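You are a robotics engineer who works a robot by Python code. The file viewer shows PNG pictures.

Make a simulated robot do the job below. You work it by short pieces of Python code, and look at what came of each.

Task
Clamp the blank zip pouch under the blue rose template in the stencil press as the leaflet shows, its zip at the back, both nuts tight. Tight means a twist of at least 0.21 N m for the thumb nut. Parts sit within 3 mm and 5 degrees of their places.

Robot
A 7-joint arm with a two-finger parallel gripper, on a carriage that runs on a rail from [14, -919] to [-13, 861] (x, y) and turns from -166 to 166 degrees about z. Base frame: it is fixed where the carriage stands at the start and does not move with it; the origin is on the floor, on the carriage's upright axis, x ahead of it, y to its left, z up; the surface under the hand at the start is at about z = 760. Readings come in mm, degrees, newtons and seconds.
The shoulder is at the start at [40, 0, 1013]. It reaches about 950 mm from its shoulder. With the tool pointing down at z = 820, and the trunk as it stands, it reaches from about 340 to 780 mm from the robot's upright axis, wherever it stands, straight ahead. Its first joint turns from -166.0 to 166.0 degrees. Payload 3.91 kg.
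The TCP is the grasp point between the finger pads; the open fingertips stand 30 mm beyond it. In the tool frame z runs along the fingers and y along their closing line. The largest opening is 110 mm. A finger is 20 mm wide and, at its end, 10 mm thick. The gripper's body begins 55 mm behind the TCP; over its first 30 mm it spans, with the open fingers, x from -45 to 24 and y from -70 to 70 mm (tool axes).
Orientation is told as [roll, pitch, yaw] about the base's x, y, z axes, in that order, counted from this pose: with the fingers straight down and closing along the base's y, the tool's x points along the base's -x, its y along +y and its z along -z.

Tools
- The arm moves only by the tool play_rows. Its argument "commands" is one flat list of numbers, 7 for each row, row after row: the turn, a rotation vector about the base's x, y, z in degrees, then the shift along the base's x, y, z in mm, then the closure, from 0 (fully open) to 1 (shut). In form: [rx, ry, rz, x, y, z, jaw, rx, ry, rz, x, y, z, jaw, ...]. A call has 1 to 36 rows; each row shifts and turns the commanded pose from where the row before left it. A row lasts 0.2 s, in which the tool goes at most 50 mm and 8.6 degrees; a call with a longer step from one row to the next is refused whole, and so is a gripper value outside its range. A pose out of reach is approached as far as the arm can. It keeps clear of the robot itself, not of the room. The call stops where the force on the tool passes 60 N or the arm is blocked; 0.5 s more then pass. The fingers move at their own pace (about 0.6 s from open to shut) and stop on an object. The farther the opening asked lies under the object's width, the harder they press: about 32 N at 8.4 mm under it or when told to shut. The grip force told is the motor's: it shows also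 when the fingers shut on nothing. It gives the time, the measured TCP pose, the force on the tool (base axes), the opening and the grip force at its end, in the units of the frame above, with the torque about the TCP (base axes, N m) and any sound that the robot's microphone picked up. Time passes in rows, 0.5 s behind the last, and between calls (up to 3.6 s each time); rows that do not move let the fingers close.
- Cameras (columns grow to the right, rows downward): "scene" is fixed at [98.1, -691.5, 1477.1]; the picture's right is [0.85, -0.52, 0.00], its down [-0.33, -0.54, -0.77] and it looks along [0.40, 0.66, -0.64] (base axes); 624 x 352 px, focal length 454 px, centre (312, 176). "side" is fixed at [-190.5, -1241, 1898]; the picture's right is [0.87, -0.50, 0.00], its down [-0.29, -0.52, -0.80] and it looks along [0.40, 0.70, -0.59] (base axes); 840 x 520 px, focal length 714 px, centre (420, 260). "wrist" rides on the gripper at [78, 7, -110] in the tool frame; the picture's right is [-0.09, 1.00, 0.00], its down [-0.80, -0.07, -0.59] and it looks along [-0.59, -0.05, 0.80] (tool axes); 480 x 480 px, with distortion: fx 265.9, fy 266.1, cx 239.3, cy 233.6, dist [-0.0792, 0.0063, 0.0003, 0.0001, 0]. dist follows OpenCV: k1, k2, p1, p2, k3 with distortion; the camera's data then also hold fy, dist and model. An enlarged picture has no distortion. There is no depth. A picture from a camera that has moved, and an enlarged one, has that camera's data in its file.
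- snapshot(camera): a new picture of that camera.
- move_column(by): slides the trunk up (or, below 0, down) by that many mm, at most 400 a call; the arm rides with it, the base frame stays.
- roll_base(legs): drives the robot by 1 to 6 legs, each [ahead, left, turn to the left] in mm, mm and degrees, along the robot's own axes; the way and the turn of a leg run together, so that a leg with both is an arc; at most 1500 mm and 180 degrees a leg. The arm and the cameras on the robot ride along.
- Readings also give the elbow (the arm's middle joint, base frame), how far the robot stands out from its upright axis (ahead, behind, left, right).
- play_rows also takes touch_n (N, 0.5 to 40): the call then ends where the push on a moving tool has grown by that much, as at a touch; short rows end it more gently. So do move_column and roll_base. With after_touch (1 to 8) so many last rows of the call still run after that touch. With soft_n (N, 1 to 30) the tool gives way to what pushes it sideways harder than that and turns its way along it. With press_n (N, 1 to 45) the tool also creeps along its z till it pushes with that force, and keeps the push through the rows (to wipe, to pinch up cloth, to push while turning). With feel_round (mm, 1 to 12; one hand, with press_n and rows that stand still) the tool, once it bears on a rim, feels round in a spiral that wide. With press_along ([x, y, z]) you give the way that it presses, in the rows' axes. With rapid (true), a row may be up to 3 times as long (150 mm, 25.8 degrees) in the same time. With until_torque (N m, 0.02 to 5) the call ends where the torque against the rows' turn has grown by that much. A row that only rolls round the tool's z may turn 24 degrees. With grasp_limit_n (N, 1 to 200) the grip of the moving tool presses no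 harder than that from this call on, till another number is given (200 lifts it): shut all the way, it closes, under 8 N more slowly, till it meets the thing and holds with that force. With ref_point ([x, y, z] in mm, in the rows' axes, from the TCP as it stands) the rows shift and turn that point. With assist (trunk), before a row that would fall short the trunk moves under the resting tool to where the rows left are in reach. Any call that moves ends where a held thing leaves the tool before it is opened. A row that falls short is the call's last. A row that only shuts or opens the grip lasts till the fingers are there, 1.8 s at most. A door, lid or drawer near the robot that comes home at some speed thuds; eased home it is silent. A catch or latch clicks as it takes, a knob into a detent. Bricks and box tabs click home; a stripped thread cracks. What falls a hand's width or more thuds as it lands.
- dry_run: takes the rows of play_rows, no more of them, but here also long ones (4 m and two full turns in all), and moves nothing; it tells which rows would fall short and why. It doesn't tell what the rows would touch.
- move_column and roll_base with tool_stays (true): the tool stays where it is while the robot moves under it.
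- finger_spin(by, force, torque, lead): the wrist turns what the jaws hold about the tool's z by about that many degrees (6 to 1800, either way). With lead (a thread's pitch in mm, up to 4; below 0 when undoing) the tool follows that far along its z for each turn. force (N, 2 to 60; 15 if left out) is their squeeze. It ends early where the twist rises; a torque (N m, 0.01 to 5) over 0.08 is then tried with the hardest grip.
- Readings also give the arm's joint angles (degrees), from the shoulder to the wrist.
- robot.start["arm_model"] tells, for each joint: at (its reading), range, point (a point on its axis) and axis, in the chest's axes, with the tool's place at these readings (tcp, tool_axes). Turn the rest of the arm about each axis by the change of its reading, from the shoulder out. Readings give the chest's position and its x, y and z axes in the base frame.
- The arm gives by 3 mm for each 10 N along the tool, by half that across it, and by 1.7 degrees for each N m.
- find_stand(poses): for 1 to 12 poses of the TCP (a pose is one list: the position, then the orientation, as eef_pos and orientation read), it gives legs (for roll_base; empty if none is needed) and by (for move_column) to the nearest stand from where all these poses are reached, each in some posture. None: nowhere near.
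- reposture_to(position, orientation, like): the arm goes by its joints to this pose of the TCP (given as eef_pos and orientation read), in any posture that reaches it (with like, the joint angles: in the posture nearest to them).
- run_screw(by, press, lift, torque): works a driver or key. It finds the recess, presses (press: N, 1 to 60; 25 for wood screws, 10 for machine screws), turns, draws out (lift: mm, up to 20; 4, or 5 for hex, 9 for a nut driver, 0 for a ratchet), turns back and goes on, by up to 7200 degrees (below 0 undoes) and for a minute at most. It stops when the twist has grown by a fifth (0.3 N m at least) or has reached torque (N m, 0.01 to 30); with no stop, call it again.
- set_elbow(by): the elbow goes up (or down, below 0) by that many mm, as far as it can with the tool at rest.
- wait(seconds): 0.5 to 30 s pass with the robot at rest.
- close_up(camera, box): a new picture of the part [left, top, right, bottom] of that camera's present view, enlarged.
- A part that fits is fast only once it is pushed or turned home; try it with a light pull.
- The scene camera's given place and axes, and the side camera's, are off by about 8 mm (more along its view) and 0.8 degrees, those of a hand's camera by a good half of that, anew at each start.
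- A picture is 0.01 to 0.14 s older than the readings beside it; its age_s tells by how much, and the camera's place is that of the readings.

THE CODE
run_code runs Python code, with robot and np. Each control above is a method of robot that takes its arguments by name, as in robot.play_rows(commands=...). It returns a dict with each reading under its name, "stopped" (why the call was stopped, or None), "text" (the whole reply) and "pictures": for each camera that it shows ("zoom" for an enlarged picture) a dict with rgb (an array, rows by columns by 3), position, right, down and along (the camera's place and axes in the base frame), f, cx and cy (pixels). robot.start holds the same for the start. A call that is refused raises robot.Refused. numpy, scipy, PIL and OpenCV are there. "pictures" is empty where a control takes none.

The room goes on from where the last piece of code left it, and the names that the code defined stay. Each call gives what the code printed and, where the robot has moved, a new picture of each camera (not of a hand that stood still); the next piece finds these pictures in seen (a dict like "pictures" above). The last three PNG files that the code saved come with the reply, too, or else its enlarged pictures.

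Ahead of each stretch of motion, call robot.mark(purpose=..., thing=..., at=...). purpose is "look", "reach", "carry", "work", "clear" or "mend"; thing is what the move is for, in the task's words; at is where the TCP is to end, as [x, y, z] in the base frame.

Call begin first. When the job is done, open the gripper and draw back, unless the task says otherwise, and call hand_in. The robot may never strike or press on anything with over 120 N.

Request:
begin()

```text
The code runs in /workdir/runs/start0.
clock: 0.0
eef_pos: [408.1, 24.7, 1064.6]
orientation: [0.1, 0.1, 0.0]
ft_force: [-0.2, -0.1, -0.9]
moment: [0.02, 0.0, 0.0]
finger_gap: 110.1
finger_force: 0.1
joint angles: [0.9, -1.4, 4.6, 117.4, 0.1, 64.0, 3.7]
elbow: [68.3, 3.9, 1393.4]
trunk travel left (down, up): [-458.0, 132.0]
robot x, y, heading: [-1.3, 0.4, 0.2]
stands out: [453.0, 209.0, 1072.0, 1131.0]
chest position: [-0.2, -0.1, 1013.2]
chest axes: [[1.0, 0.0, 0.0], [0.0, 1.0, 0.0], [0.0, 0.0, 1.0]]
at 0 s; pictures: scene, wrist, side
```

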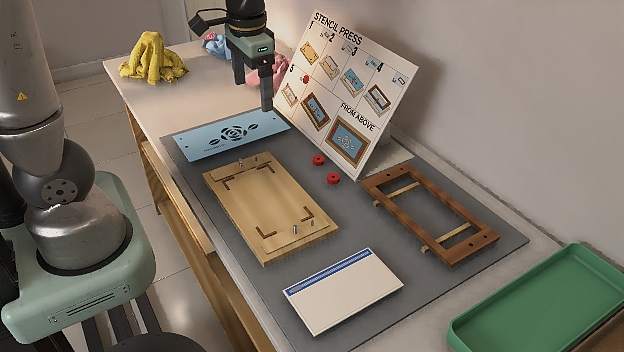

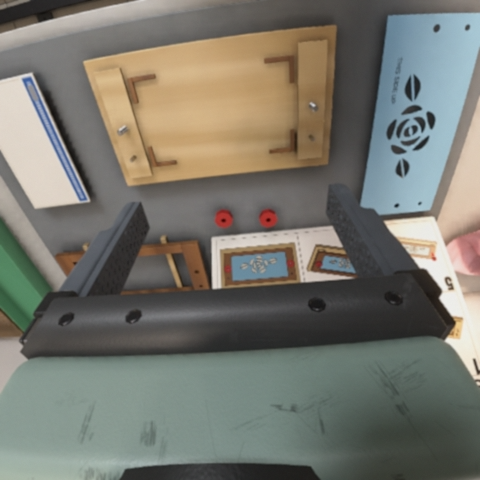

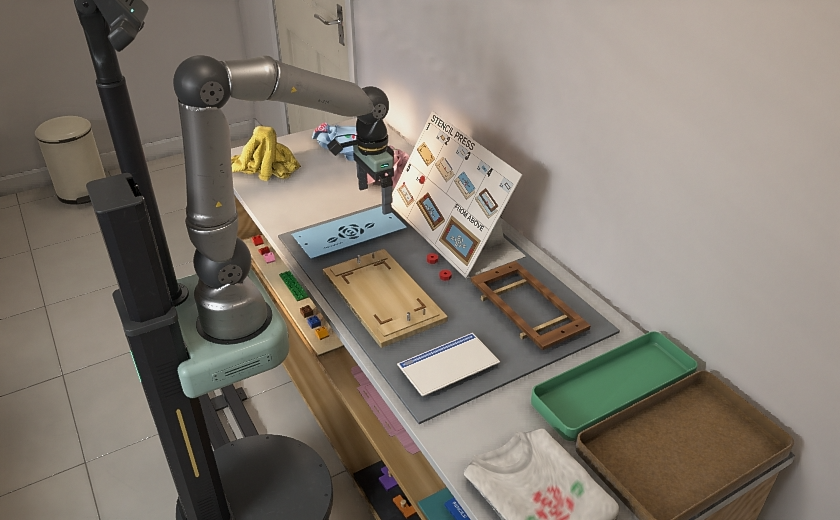

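```python
from PIL import Image
import cv2
print(robot.start.keys())
print(robot.start['text'] if 'text' in robot.start else '')
for k,v in robot.start['pictures'].items():
    print(k,{a:(b if a!='rgb' else b.shape) for a,b in v.items()})
print(robot.start['arm_model'])
r=robot.close_up(camera='scene',box=[270,0,430,190])
z=r['pictures']['zoom']; print(z['rgb'].shape,{a:b for a,b in z.items() if a!='rgb'})
Image.fromarray(z['rgb']).save('a.png')
r=robot.close_up(camera='side',box=[380,100,540,290])
Image.fromarray(r['pictures']['zoom']['rgb']).save('b.png')
```

```text
dict_keys(['stopped', 'text', 'clock', 'eef_pos', 'orientation', 'ft_force', 'moment', 'finger_gap', 'finger_force', 'joint angles', 'elbow', 'trunk travel left (down, up)', 'robot x, y, heading', 'stands out', 'chest position', 'chest axes', 'pictures', 'arm_model'])
clock: 0.0
eef_pos: [408.1, 24.7, 1064.6]
orientation: [0.1, 0.1, 0.0]
ft_force: [-0.2, -0.1, -0.9]
moment: [0.02, 0.0, 0.0]
finger_gap: 110.1
finger_force: 0.1
joint angles: [0.9, -1.4, 4.6, 117.4, 0.1, 64.0, 3.7]
elbow: [68.3, 3.9, 1393.4]
trunk travel left (down, up): [-458.0, 132.0]
robot x, y, heading: [-1.3, 0.4, 0.2]
stands out: [453.0, 209.0, 1072.0, 1131.0]
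chest position: [-0.2, -0.1, 1013.2]
chest axes: [[1.0, 0.0, 0.0], [0.0, 1.0, 0.0], [0.0, 0.0, 1.0]]
scene {'position': array([  98.1, -691.5, 1477.1]), 'right': array([ 0.853 , -0.5218,  0.    ]), 'down': array([-0.3318, -0.5424, -0.7718]), 'along': array([ 0.4028,  0.6584, -0.6358]), 'f': 453.7, 'cx': 312.0, 'cy': 176.0, 'age_s': 0.059, 'rgb': (352, 624, 3)}
wrist {'position': array([ 330.4,   31.9, 1176. ]), 'right': array([ 8.760e-02,  9.961e-01, -1.000e-04]), 'down': array([ 0.8017, -0.0704,  0.5936]), 'along': array([ 0.5913, -0.0521, -0.8048]), 'f': 265.9, 'cx': 239.3, 'cy': 233.6, 'fy': 266.1, 'dist': array([-0.0792,  0.0063,  0.0003,  0.0001,  0.    ]), 'model': 'radial', 'age_s': 0.044, 'rgb': (480, 480, 3)}
side {'position': array([ -190.5, -1241. ,  1898. ]), 'right': array([ 0.8687, -0.4954,  0.    ]), 'down': array([-0.2947, -0.5167, -0.8038]), 'along': array([ 0.3982,  0.6983, -0.5948]), 'f': 714.3, 'cx': 420.0, 'cy': 260.0, 'age_s': 0.06, 'rgb': (520, 840, 3)}
{'at': [0.93, -1.43, 4.65, 117.42, 0.12, 64.0, 3.66], 'range': [[-164.0, 164.0], [-84.0, 118.0], [-147.0, 147.0], [2.0, 147.0], [-164.0, 164.0], [-115.0, 115.0], [-172.0, 172.0]], 'point': [[40.0, 0.0, -160.0], [40.0, 0.0, 0.0], [37.2, 0.0, 114.0], [68.3, 2.6, 380.8], [188.1, 10.4, 364.3], [407.7, 24.4, 257.0], [407.7, 24.4, 187.0]], 'axis': [[0.0, 0.0, -1.0], [0.0162, 0.9999, 0.0], [-0.0249, 0.0004, 0.9997], [-0.0649, 0.9979, -0.002], [0.897, 0.0574, -0.4383], [-0.0639, 0.998, -0.0001], [0.0, -0.0001, -1.0]], 'slides': [False, False, False, False, False, False, False], 'tcp': [407.7, 24.4, 52.0], 'tool_axes': [[-1.0, -0.0001, 0.0], [-0.0001, 1.0, -0.0001], [0.0, -0.0001, -1.0]]}
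(352, 624, 3) {'position': array([  98.1, -691.5, 1477.1]), 'right': array([ 0.853 , -0.5218,  0.    ]), 'down': array([-0.3318, -0.5424, -0.7718]), 'along': array([ 0.4028,  0.6584, -0.6358]), 'f': 840.6, 'cx': 241.6, 'cy': 326.1, 'age_s': 0.059}
at 0 s; pictures: a.png, b.png
```

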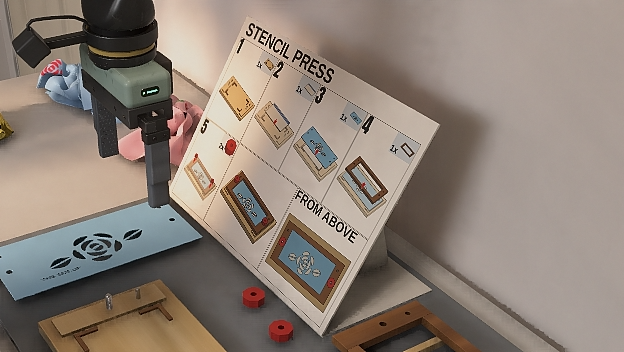

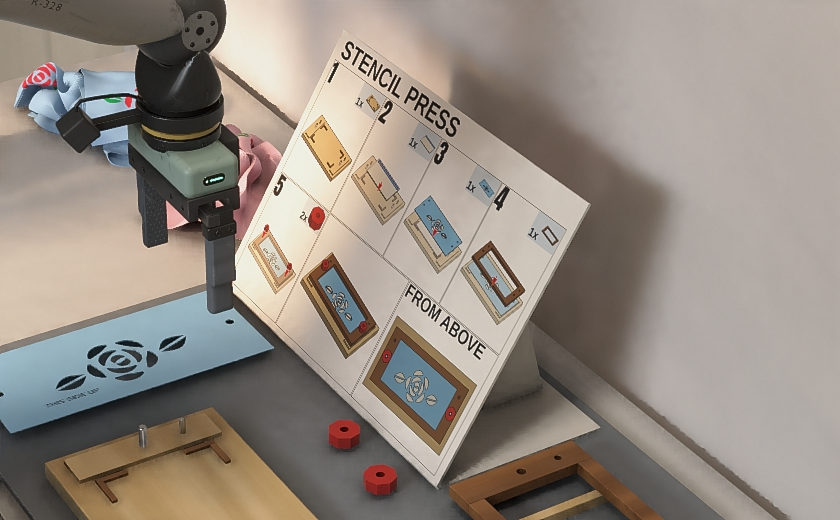

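```python
def zoom(cam,box,name=None):
    z=robot.close_up(camera=cam,box=[float(b) for b in box])['pictures']['zoom']
    if name: Image.fromarray(z['rgb']).save(name)
    return z
z1=zoom('side',[405,115,485,185],'a.png')
z2=zoom('side',[445,150,525,225],'b.png')
z3=zoom('side',[385,170,495,275],'c.png')
for z in (z1,z2,z3): print(z['f'],z['rgb'].shape)
```

```text
5306.6 (520, 840, 3)
4952.8 (520, 840, 3)
3537.7 (520, 840, 3)
at 0 s; pictures: a.png, b.png, c.png
```

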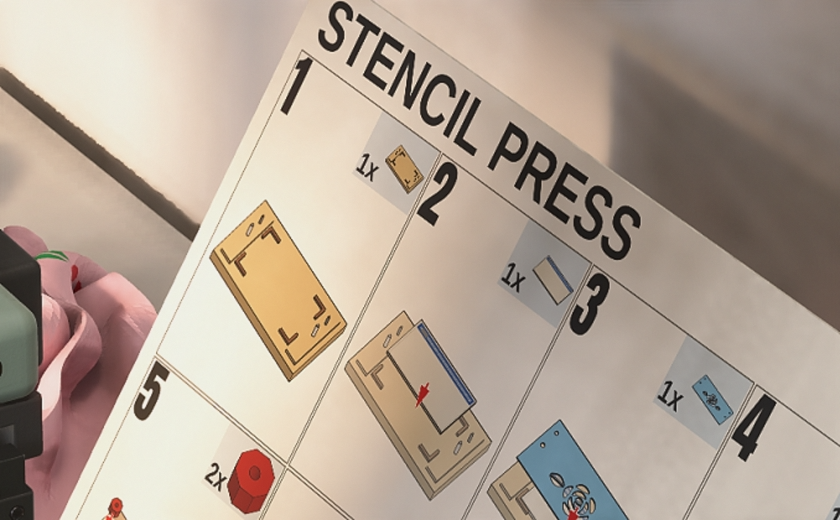

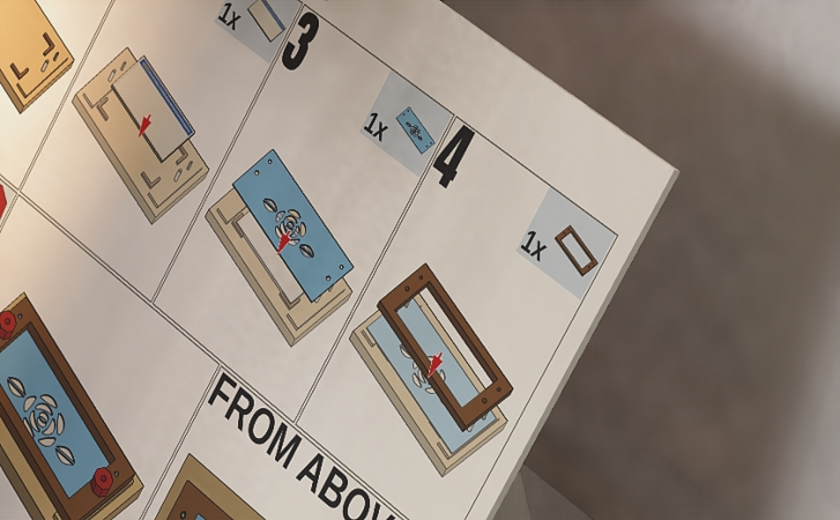

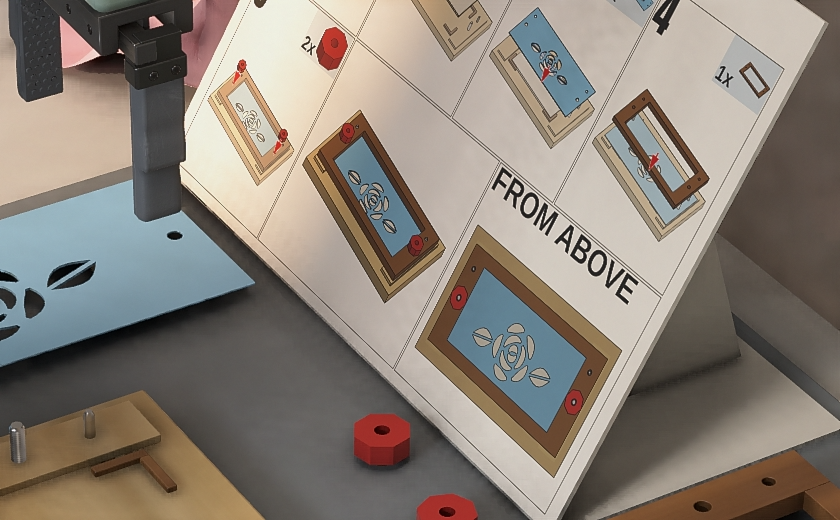

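```python
Z={}
Z['sc_base']=zoom('scene',[190,140,350,275],'a.png')
Z['sc_pouch']=zoom('scene',[270,235,415,345],'b.png')
Z['sc_frame']=zoom('scene',[350,155,510,275],'c.png')
```

```text
at 0 s; pictures: a.png, b.png, c.png
```

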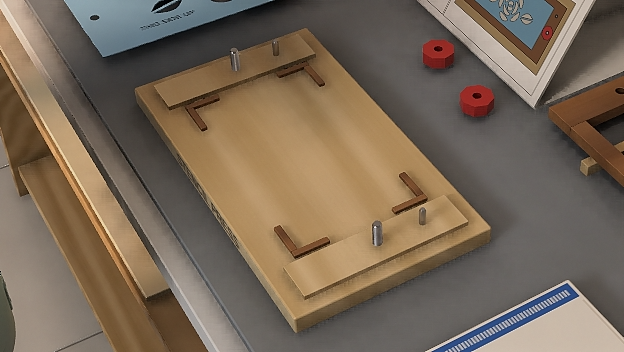

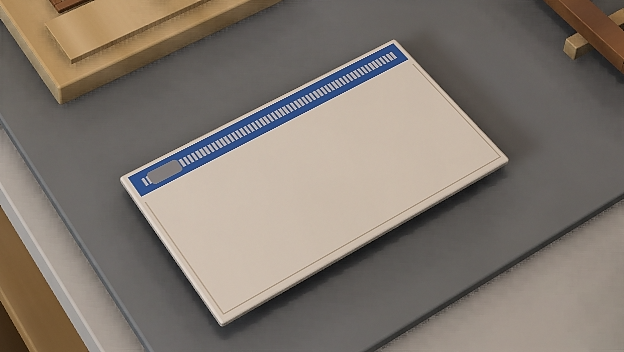

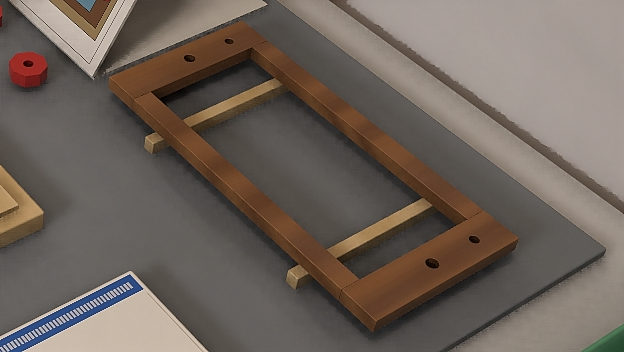

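```python
Z['sd_base']=zoom('side',[315,240,455,352],'a.png')
Z['sd_pouch']=zoom('side',[390,325,510,405],'b.png')
Z['sd_frame']=zoom('side',[462,255,600,355],'c.png')
```

```text
at 0 s; pictures: a.png, b.png, c.png
```

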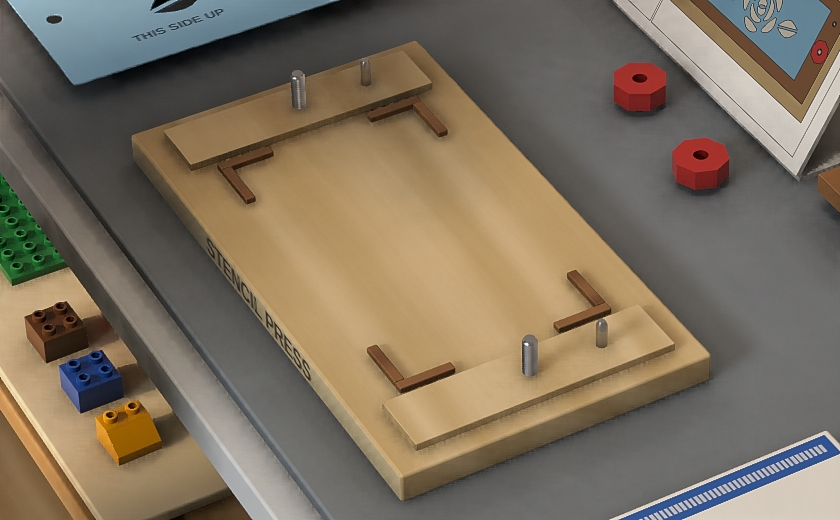

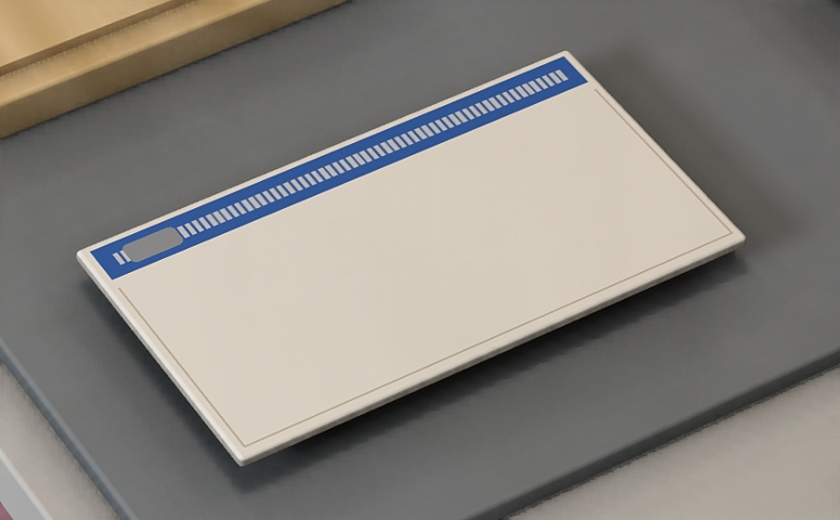

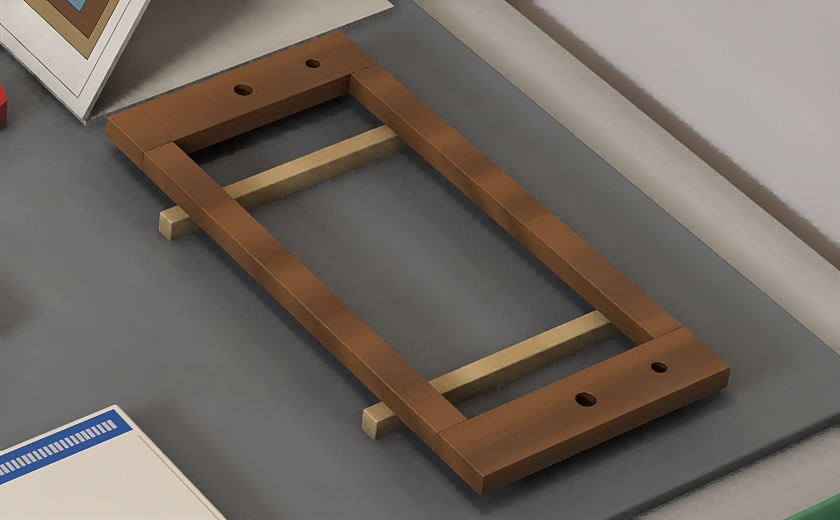

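```python
Z['sd_t']=zoom('side',[285,195,415,265],'a.png')
Z['sc_t']=zoom('scene',[165,98,300,172],'b.png')
Z['w_t']=zoom('wrist',[280,5,480,225],'c.png')
```

```text
at 0 s; pictures: a.png, b.png, c.png
```

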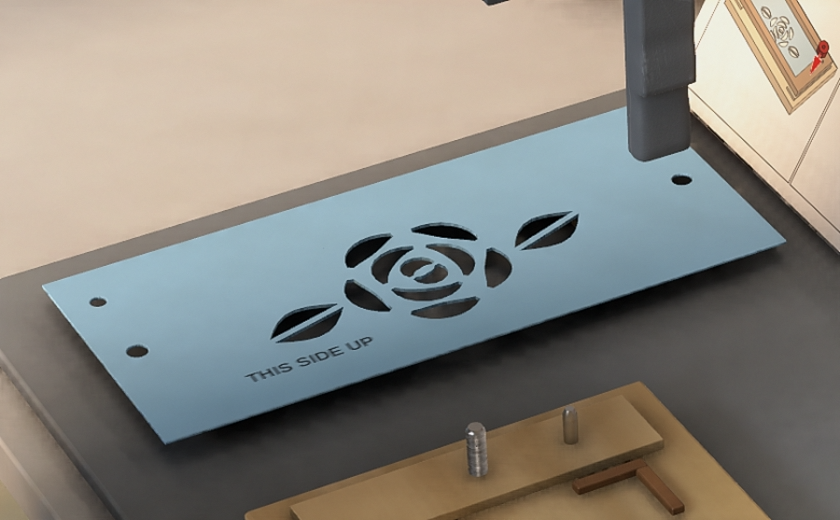

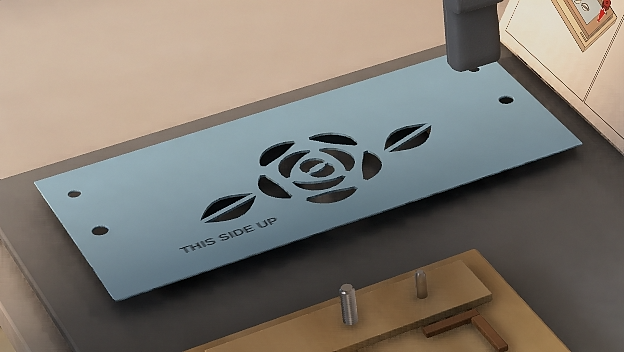

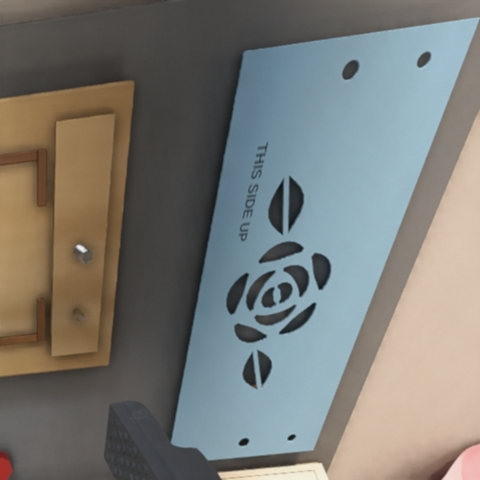

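```python
Z['w_base']=zoom('wrist',[75,0,345,215],'a.png')
Z['w_pouch']=zoom('wrist',[0,60,150,220],'b.png')
Z['w_frame']=zoom('wrist',[40,180,290,310],'c.png')
for k in Z: print(k,{a:b for a,b in Z[k].items() if a!='rgb'})
```

```text
sc_base {'position': array([  98.1, -691.5, 1477.1]), 'right': array([ 0.853 , -0.5218,  0.    ]), 'down': array([-0.3318, -0.5424, -0.7718]), 'along': array([ 0.4028,  0.6584, -0.6358]), 'f': 1183.0, 'cx': 421.5, 'cy': 93.9, 'age_s': 0.059}
sc_pouch {'position': array([  98.1, -691.5, 1477.1]), 'right': array([ 0.853 , -0.5218,  0.    ]), 'down': array([-0.3318, -0.5424, -0.7718]), 'along': array([ 0.4028,  0.6584, -0.6358]), 'f': 1451.9, 'cx': 214.4, 'cy': -188.8, 'age_s': 0.059}
sc_frame {'position': array([  98.1, -691.5, 1477.1]), 'right': array([ 0.853 , -0.5218,  0.    ]), 'down': array([-0.3318, -0.5424, -0.7718]), 'along': array([ 0.4028,  0.6584, -0.6358]), 'f': 1330.9, 'cx': -34.1, 'cy': 61.6, 'age_s': 0.059}
sd_base {'position': array([ -190.5, -1241. ,  1898. ]), 'right': array([ 0.8687, -0.4954,  0.    ]), 'down': array([-0.2947, -0.5167, -0.8038]), 'along': array([ 0.3982,  0.6983, -0.5948]), 'f': 3316.6, 'cx': 582.5, 'cy': 92.9, 'age_s': 0.06}
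sd_pouch {'position': array([ -190.5, -1241. ,  1898. ]), 'right': array([ 0.8687, -0.4954,  0.    ]), 'down': array([-0.2947, -0.5167, -0.8038]), 'along': array([ 0.3982,  0.6983, -0.5948]), 'f': 4643.2, 'cx': 225.0, 'cy': -422.5, 'age_s': 0.06}
sd_frame {'position': array([ -190.5, -1241. ,  1898. ]), 'right': array([ 0.8687, -0.4954,  0.    ]), 'down': array([-0.2947, -0.5167, -0.8038]), 'along': array([ 0.3982,  0.6983, -0.5948]), 'f': 3714.6, 'cx': -157.2, 'cy': 26.0, 'age_s': 0.06}
sd_t {'position': array([ -190.5, -1241. ,  1898. ]), 'right': array([ 0.8687, -0.4954,  0.    ]), 'down': array([-0.2947, -0.5167, -0.8038]), 'along': array([ 0.3982,  0.6983, -0.5948]), 'f': 4615.8, 'cx': 872.3, 'cy': 453.8, 'age_s': 0.06}
sc_t {'position': array([  98.1, -691.5, 1477.1]), 'right': array([ 0.853 , -0.5218,  0.    ]), 'down': array([-0.3318, -0.5424, -0.7718]), 'along': array([ 0.4028,  0.6584, -0.6358]), 'f': 2097.2, 'cx': 679.5, 'cy': 365.5, 'age_s': 0.059}
w_t {'position': array([ 330.4,   31.9, 1176. ]), 'right': array([ 8.760e-02,  9.961e-01, -1.000e-04]), 'down': array([ 0.8017, -0.0704,  0.5936]), 'along': array([ 0.5913, -0.0521, -0.8048]), 'f': 496.8, 'cx': -59.3, 'cy': 496.0, 'age_s': 0.044}
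w_base {'position': array([ 330.4,   31.9, 1176. ]), 'right': array([ 8.760e-02,  9.961e-01, -1.000e-04]), 'down': array([ 0.8017, -0.0704,  0.5936]), 'along': array([ 0.5913, -0.0521, -0.8048]), 'f': 428.7, 'cx': 294.7, 'cy': 464.3, 'age_s': 0.044}
w_pouch {'position': array([ 330.4,   31.9, 1176. ]), 'right': array([ 8.760e-02,  9.961e-01, -1.000e-04]), 'down': array([ 0.8017, -0.0704,  0.5936]), 'along': array([ 0.5913, -0.0521, -0.8048]), 'f': 705.0, 'cx': 715.3, 'cy': 516.2, 'age_s': 0.044}
w_frame {'position': array([ 330.4,   31.9, 1176. ]), 'right': array([ 8.760e-02,  9.961e-01, -1.000e-04]), 'down': array([ 0.8017, -0.0704,  0.5936]), 'along': array([ 0.5913, -0.0521, -0.8048]), 'f': 487.5, 'cx': 386.1, 'cy': 217.7, 'age_s': 0.044}
at 0 s; pictures: a.png, b.png, c.png
```

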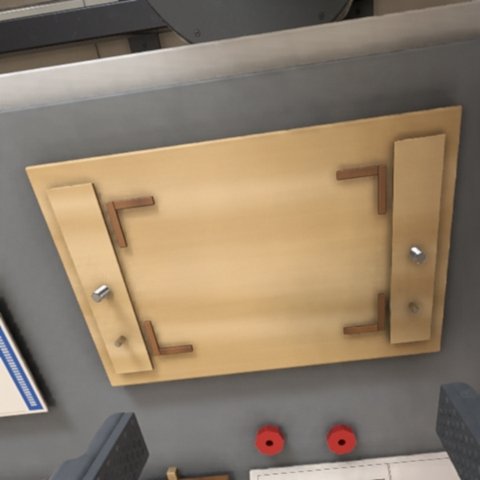

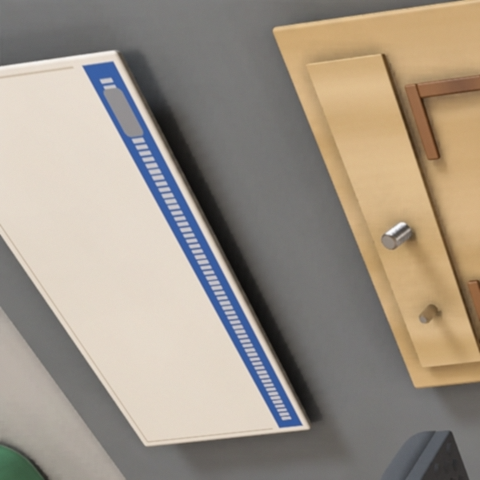

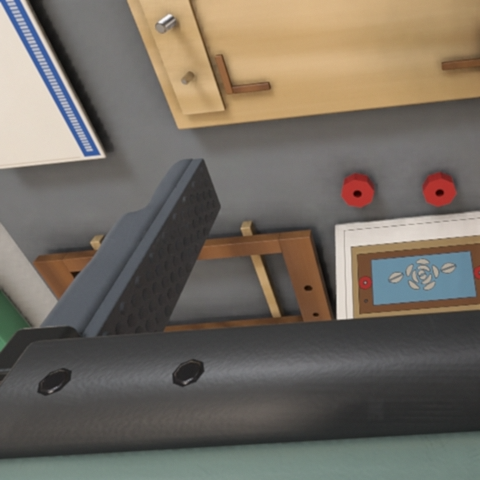

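```python
def ray(c,u,v):
    if 'dist' in c:
        K=np.array([[c['f'],0,c['cx']],[0,c['fy'],c['cy']],[0,0,1]])
        p=cv2.undistortPointsIter(np.array([[[u,v]]],float),K,np.array(c['dist'],float),None,None,(cv2.TERM_CRITERIA_COUNT|cv2.TERM_CRITERIA_EPS,100,1e-9))[0,0]
        x,y=p
    else:
        x,y=(u-c['cx'])/c['f'],(v-c['cy'])/c['f']
    d=c['along']+x*c['right']+y*c['down']
    return np.array(c['position'],float),d/np.linalg.norm(d)
def onz(c,u,v,z):
    o,d=ray(c,u,v); return o+d*(z-o[2])/d[2]
def proj(c,P):
    q=np.asarray(P,float)-c['position']; x=q@c['right']/(q@c['along']); y=q@c['down']/(q@c['along'])
    if 'dist' in c:
        k1,k2,p1,p2,k3=c['dist']; r2=x*x+y*y; s=1+k1*r2+k2*r2*r2
        x,y=x*s+2*p1*x*y+p2*(r2+2*x*x),y*s+p1*(r2+2*y*y)+2*p2*x*y
        return np.stack([c['cx']+c['f']*x,c['cy']+c['fy']*y],-1)
    return np.stack([c['cx']+c['f']*x,c['cy']+c['f']*y],-1)
def tri(obs):
    A=np.zeros((3,3));b=np.zeros(3);rs=[]
    for c,u,v in obs:
        o,d=ray(c,u,v);M=np.eye(3)-np.outer(d,d);A+=M;b+=M@o;rs.append((M,o))
    P=np.linalg.solve(A,b)
    return P,[round(float(np.linalg.norm(M@(P-o))),1) for M,o in rs]
np.set_printoptions(precision=2,suppress=True,linewidth=160)
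OB={
'b_fl':[('sc_base',136,88),('sd_base',133,136),('w_base',461,106)],
'b_bl':[('sc_base',306,28),('sd_base',415,41),('w_base',440,350)],
'b_br':[('sc_base',491,229),('sd_base',710,355),('w_base',112,386)],
'b_fr':[('sc_base',296,319),('sd_base',402,479),('w_base',26,168)],
'studL':[('sc_base',234,50),('sd_base',298,73),('w_base',420,256)],
'studR':[('sc_base',377,224),('sd_base',530,339),('w_base',97,296)],
'cFL':[('sc_base',186,108),('sd_base',218,165),('w_base',386,166)],
'cFR':[('sc_base',295,254),('sd_base',400,388),('w_base',107,203)],
'cBR':[('sc_base',426,196),('sd_base',611,306),('w_base',155,355)],
'nutL':[('sc_base',438,49),('sd_base',640,79),('w_base',342,442)],
'nutR':[('sc_base',477,96),('sd_base',701,155),('w_base',269,443)],
'p1':[('sc_pouch',121,178),('sd_pouch',78,252),('w_pouch',115,51)],
'p2':[('sc_pouch',395,40),('sd_pouch',568,51),('w_pouch',309,429)],
'p3':[('sc_pouch',509,158),('sd_pouch',745,237),('w_pouch',146,446)],
'p4':[('sc_pouch',221,323),('sd_pouch',241,461)],
't1':[('sc_t',34,181),('sd_t',42,285),('w_t',480,17)],
't2':[('sc_t',115,301),('sd_t',166,443),('w_t',244,51)],
't3':[('sc_t',583,143),('sd_t',786,241)],
'th1':[('sc_t',100,230),('sd_t',137,351),('w_t',350.5,69.5)],
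'th2':[('sc_t',74,194),('sd_t',98,302),('w_t',424,59)],
'th3':[('sc_t',506,100),('sd_t',681,180),('w_t',244,442)],
'f1':[('sc_frame',108,77),('sd_frame',106,119),('w_frame',310,231)],
'f2':[('sc_frame',376,320),('sd_frame',484,477),('w_frame',34,261)],
'f3':[('sc_frame',518,238),('sd_frame',730,367)],
'f4':[('sc_frame',241,21),('sd_frame',340,31)],
'fh1':[('sc_frame',189.5,58.5),('sd_frame',243,90),('w_frame',308,288)],
'fh2':[('sc_frame',229,41),('sd_frame',312.5,63.5),('w_frame',316,314.5)],
'fh3':[('sc_frame',432,263),('sd_frame',585.5,399.5)],
'fh4':[('sc_frame',474,239.5),('sd_frame',659,367.5)],
}
for k,o in OB.items(): print(k,*tri([(Z[c],u,v) for c,u,v in o]))
```

```text
b_fl [314.35 147.93 795.92] [6.6, 4.6, 3.2]
b_bl [489.36 152.23 795.12] [6.1, 5.3, 1.9]
b_br [ 496.42 -161.1   791.58] [7.5, 5.1, 5.2]
b_fr [ 320.12 -164.54  791.57] [7.8, 5.3, 5.1]
studL [401.63 120.08 824.18] [5.9, 4.9, 1.9]
studR [ 407.67 -132.96  818.86] [7.2, 5.0, 4.1]
cFL [342.9   98.09 797.23] [6.4, 3.9, 3.9]
cFR [ 346.68 -110.8   797.26] [7.7, 5.3, 4.9]
cBR [ 467.86 -108.47  797.68] [7.8, 5.8, 4.2]
nutL [584.02  60.35 792.36] [6.8, 5.9, 2.6]
nutR [577.53 -17.16 792.41] [7.0, 5.6, 3.4]
p1 [ 321.09 -240.13  790.87] [8.1, 5.0, 5.8]
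p2 [ 518.26 -236.3   789.89] [8.2, 5.8, 5.8]
p3 [ 520.37 -342.98  789.62] [8.5, 6.1, 6.6]
p4 [ 333.83 -322.38  752.28] [4.8, 4.8]
t1 [303.13 336.37 796.74] [6.7, 4.0, 3.8]
t2 [305.95 210.84 793.  ] [6.9, 4.3, 3.7]
t3 [ 227.98 -458.87 1302.27] [4.0, 4.0]
th1 [319.95 274.11 794.98] [6.6, 4.2, 3.6]
th2 [318.93 314.09 795.85] [6.5, 4.0, 3.5]
th3 [574.65 278.95 794.15] [5.5, 5.6, 0.6]
f1 [618.48 -68.35 795.9 ] [6.9, 6.3, 0.9]
f2 [ 626.54 -356.78  794.99] [8.6, 6.5, 6.0]
f3 [ 804.65 -324.74  746.7 ] [1.0, 1.0]
f4 [833.55  16.38 711.98] [0.7, 0.7]
fh1 [689.38 -83.51 797.61] [7.2, 5.9, 4.0]
fh2 [731.6  -82.24 797.17] [7.2, 6.0, 3.9]
fh3 [ 733.07 -308.15  745.31] [1.3, 1.3]
fh4 [ 775.96 -308.53  746.41] [1.1, 1.1]
at 0 s; pictures: none, as the robot has not moved
```

```python
from scipy.optimize import least_squares
from scipy.spatial.transform import Rotation as Ro
def adj(c,p):
    R=Ro.from_rotvec(np.radians(p[3:6])).as_matrix()
    d=dict(c); d['position']=c['position']+p[:3]
    for k in('right','down','along'): d[k]=R@c[k]
    return d
names=list(OB)
P0=np.array([onz(Z[OB[k][0][0]],OB[k][0][1],OB[k][0][2],785) for k in names])
groups=[['b_fl','b_bl','b_br','b_fr'],['studL','studR'],['cFL','cFR','cBR'],['nutL','nutR'],['p1','p2','p3','p4'],['t1','t2','t3','th1','th2','th3'],['f1','f2','f3','f4','fh1','fh2','fh3','fh4']]
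ci={'sc':0,'sd':1,'w':2}
def res(x):
    cp=x[:18].reshape(3,6);P=x[18:].reshape(-1,3);r=[]
    for i,k in enumerate(names):
        for c,u,v in OB[k]:
            r+=list((proj(adj(Z[c],cp[ci[c.split('_')[0]]]),P[i])-[u,v])/1.2)
    r+=list((cp/np.array([[6,6,6,.5,.5,.5]]*2+[[3,3,3,.3,.3,.3]])).ravel())
    for g in groups:
        zz=np.array([P[names.index(k),2] for k in g]); r+=list((zz-zz.mean())/0.3)
    return np.array(r)
s=least_squares(res,np.r_[np.zeros(18),P0.ravel()],loss='soft_l1')
cp=s.x[:18].reshape(3,6);print(cp,s.cost)
PT=dict(zip(names,s.x[18:].reshape(-1,3)))
for k in PT: print(k,PT[k])
D=lambda a,b:round(float(np.linalg.norm(PT[a]-PT[b])),1)
print('pouch',D('p1','p2'),D('p2','p3'),D('p3','p4'),D('p4','p1'))
print('templ',D('t1','t2'),D('t2','t3'),D('th1','th3'),D('th1','th2'))
print('frame',D('f1','f2'),D('f2','f3'),D('fh1','fh3'),D('fh1','fh2'))
print('base',D('b_fl','b_bl'),D('b_fl','b_fr'),D('studL','studR'))
zoom('side',[385,350,435,410],'a.png');zoom('side',[280,220,330,270],'b.png');zoom('scene',[205,115,265,155],'c.png');
```

```text
[[ 1.39 -7.41  3.17 -0.45 -0.25  0.13]
 [ 2.66  3.13  1.15 -0.1   0.01  0.13]
 [-1.    0.48 -1.04  0.28  0.27 -0.48]] 16.266872630979066
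b_fl [315.61 151.83 787.18]
b_bl [492.61 155.21 787.14]
b_br [ 497.61 -162.69  787.19]
b_fr [ 320.3  -165.91  787.11]
studL [404.5  123.9  815.23]
studR [ 408.48 -134.58  815.11]
cFL [343.91  99.33 791.88]
cFR [ 347.23 -111.6   791.97]
cBR [ 469.76 -109.31  792.04]
nutL [586.58  60.16 787.  ]
nutR [579.96 -17.65 787.05]
p1 [ 321.26 -241.86  786.66]
p2 [ 519.05 -238.93  786.58]
p3 [ 520.7  -346.23  786.65]
p4 [ 322.52 -349.89  786.61]
t1 [305.52 347.64 783.67]
t2 [307.51 216.12 783.66]
t3 [597.77 220.77 783.66]
th1 [322.18 282.27 783.66]
th2 [321.41 323.97 783.65]
th3 [580.55 285.84 783.65]
f1 [620.94 -70.62 793.15]
f2 [ 626.96 -360.6   793.16]
f3 [ 765.33 -358.27  793.2 ]
f4 [761.02 -68.53 793.19]
fh1 [691.64 -85.03 793.25]
fh2 [733.71 -84.07 793.24]
fh3 [ 695.95 -343.61  793.21]
fh4 [ 737.64 -343.13  793.21]
pouch 197.8 107.3 198.2 108.0
templ 131.5 290.3 258.4 41.7
frame 290.1 138.4 258.6 42.1
base 177.0 317.8 258.5
at 0 s; pictures: a.png, b.png, c.png
```

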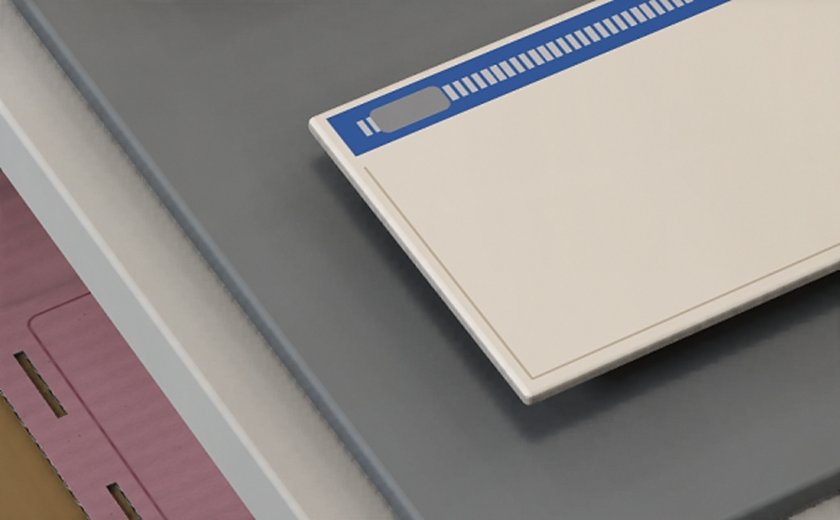

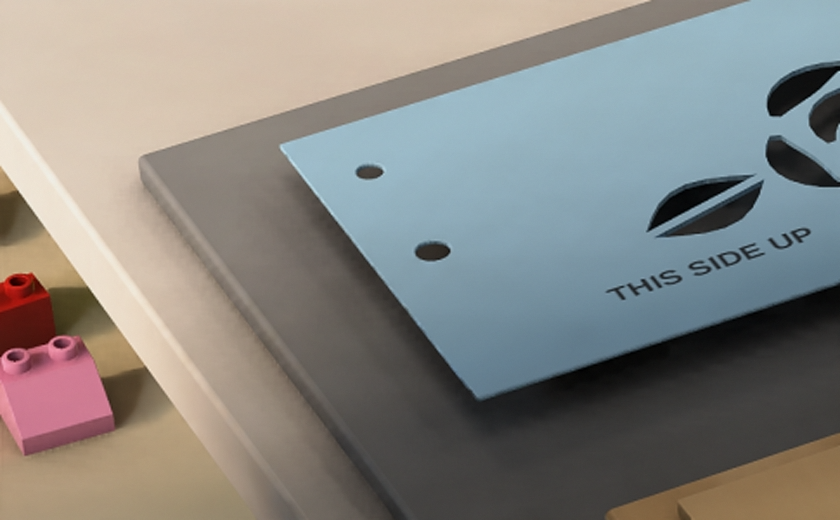

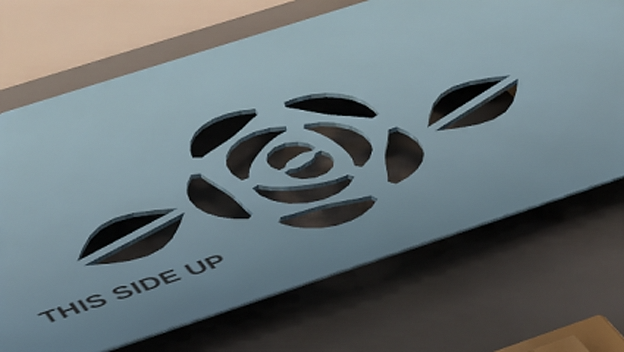

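```python
import time,pickle
SZ={'scene':(624,352),'side':(840,520),'wrist':(480,480)}
F0={'scene':453.7,'side':714.3,'wrist':265.9}
def mosaic(cam,box,k=5.0):
    W,H=SZ[cam]; tw,th=W/k,H/k
    l,t,r,b=box
    nx=max(1,int(np.ceil((r-l-tw)/(tw*0.92)))+1); ny=max(1,int(np.ceil((b-t-th)/(th*0.92)))+1)
    xs=np.linspace(l,r-tw,nx) if nx>1 else [np.clip((l+r-tw)/2,0,W-tw)]
    ys=np.linspace(t,b-th,ny) if ny>1 else [np.clip((t+b-th)/2,0,H-th)]
    T=[zoom(cam,[x,y,x+tw,y+th]) for y in ys for x in xs]
    f=F0[cam]*k
    x0=min(-z['cx']/z['f'] for z in T);x1=max((W-z['cx'])/z['f'] for z in T)
    y0=min(-z['cy']/z['f'] for z in T);y1=max((H-z['cy'])/z['f'] for z in T)
    w,h=int((x1-x0)*f),int((y1-y0)*f); cx,cy=-x0*f-0.5,-y0*f-0.5   # index coords
    acc=np.zeros((h,w,3),np.float32);ws=np.zeros((h,w),np.float32)
    wt=np.minimum.outer(np.minimum(np.arange(H),np.arange(H)[::-1]),np.minimum(np.arange(W),np.arange(W)[::-1])).astype(np.float32)+0.01
    for z in T:
        s=f/z['f'];M=np.array([[s,0,cx-s*(z['cx']-0.5)],[0,s,cy-s*(z['cy']-0.5)]])
        ww=cv2.warpAffine(wt,M,(w,h)); acc+=cv2.warpAffine(z['rgb'].astype(np.float32),M,(w,h),flags=cv2.INTER_CUBIC,borderMode=cv2.BORDER_REPLICATE)*ww[...,None]; ws+=ww
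    d={a:T[0][a] for a in('position','right','down','along')}
    d.update(f=f,cx=cx,cy=cy,rgb=np.clip(acc/np.maximum(ws,1e-6)[...,None],0,255).astype(np.uint8),cam=cam)
    return d
t=time.time()
M={}
M['w0']=mosaic('wrist',[0,0,480,340],4.0);print(time.time()-t)
M['sc0']=mosaic('scene',[140,0,540,352],5.0);print(time.time()-t)
M['sd0']=mosaic('side',[260,80,630,440],5.0);print(time.time()-t)
for k in M: print(M[k]['rgb'].shape)
Image.fromarray(M['w0']['rgb']).save('a.png');Image.fromarray(M['sc0']['rgb']).save('b.png')
```

```text
10.881832599639893
23.606609582901
35.04359006881714
(1572, 2237, 3)
(1759, 1999, 3)
(1799, 1849, 3)
at 0 s; pictures: b.png
```

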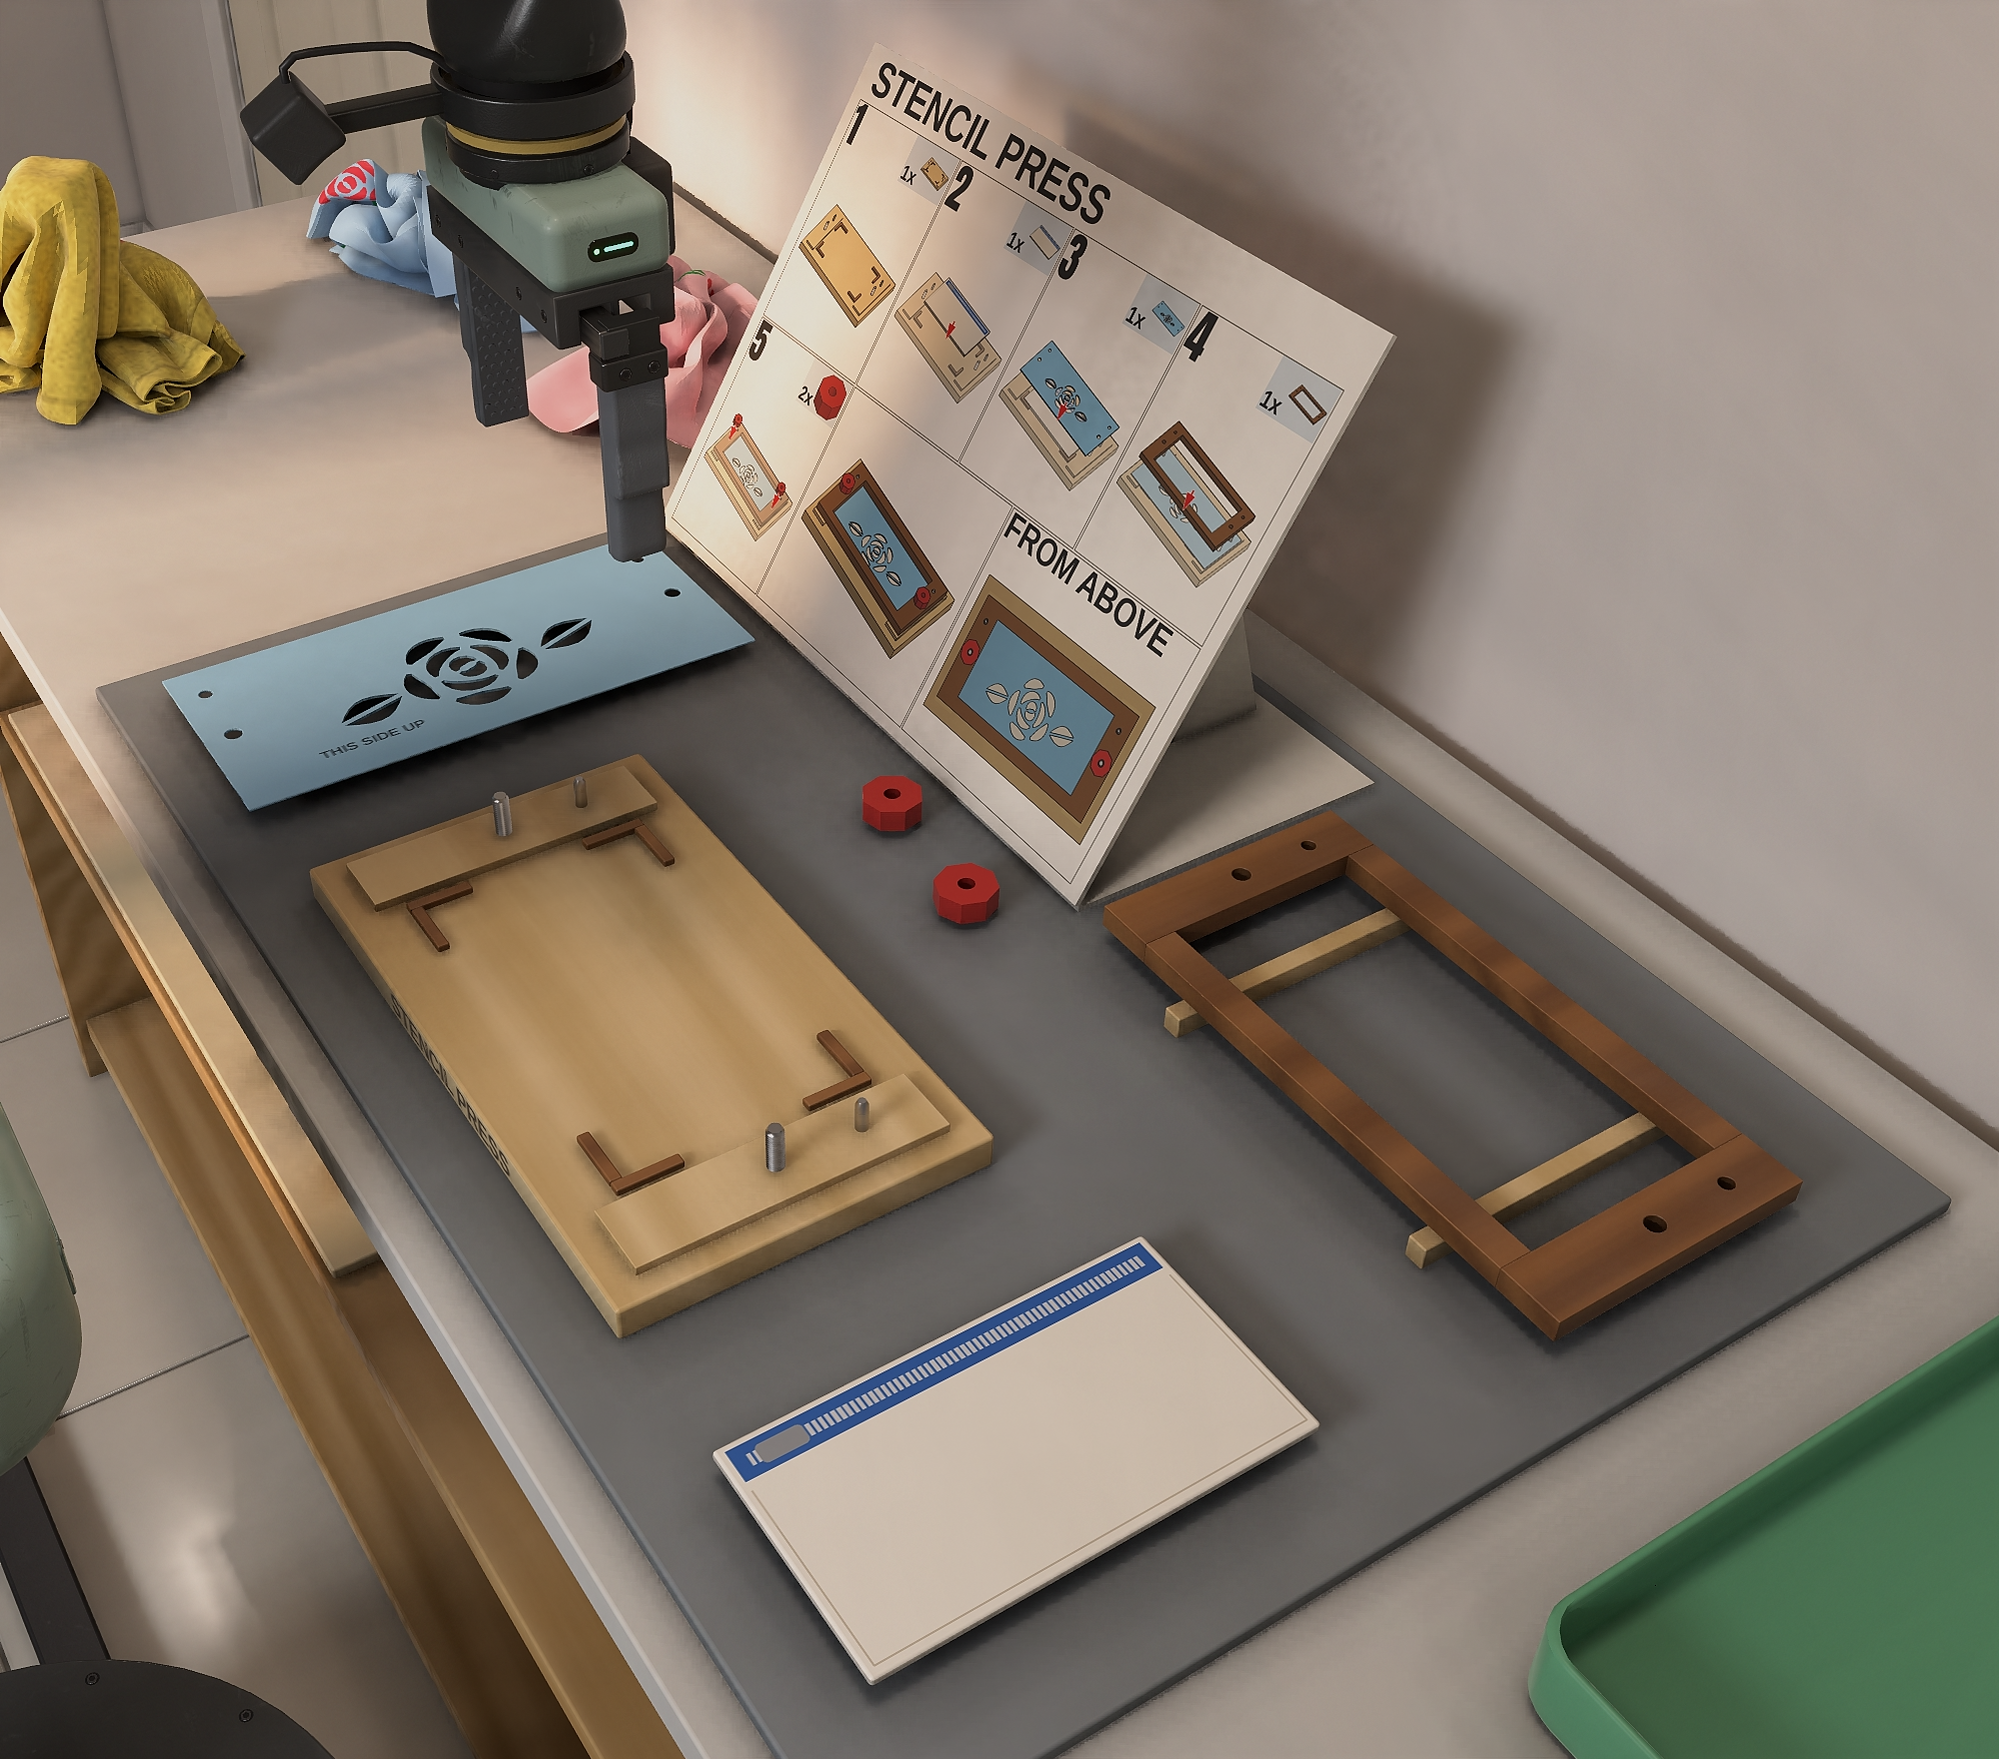

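```python
Image.fromarray(M['w0']['rgb'][:, :1990]).save('a.png');Image.fromarray(M['sd0']['rgb']).save('b.png')
```

```text
at 0 s; pictures: a.png, b.png
```

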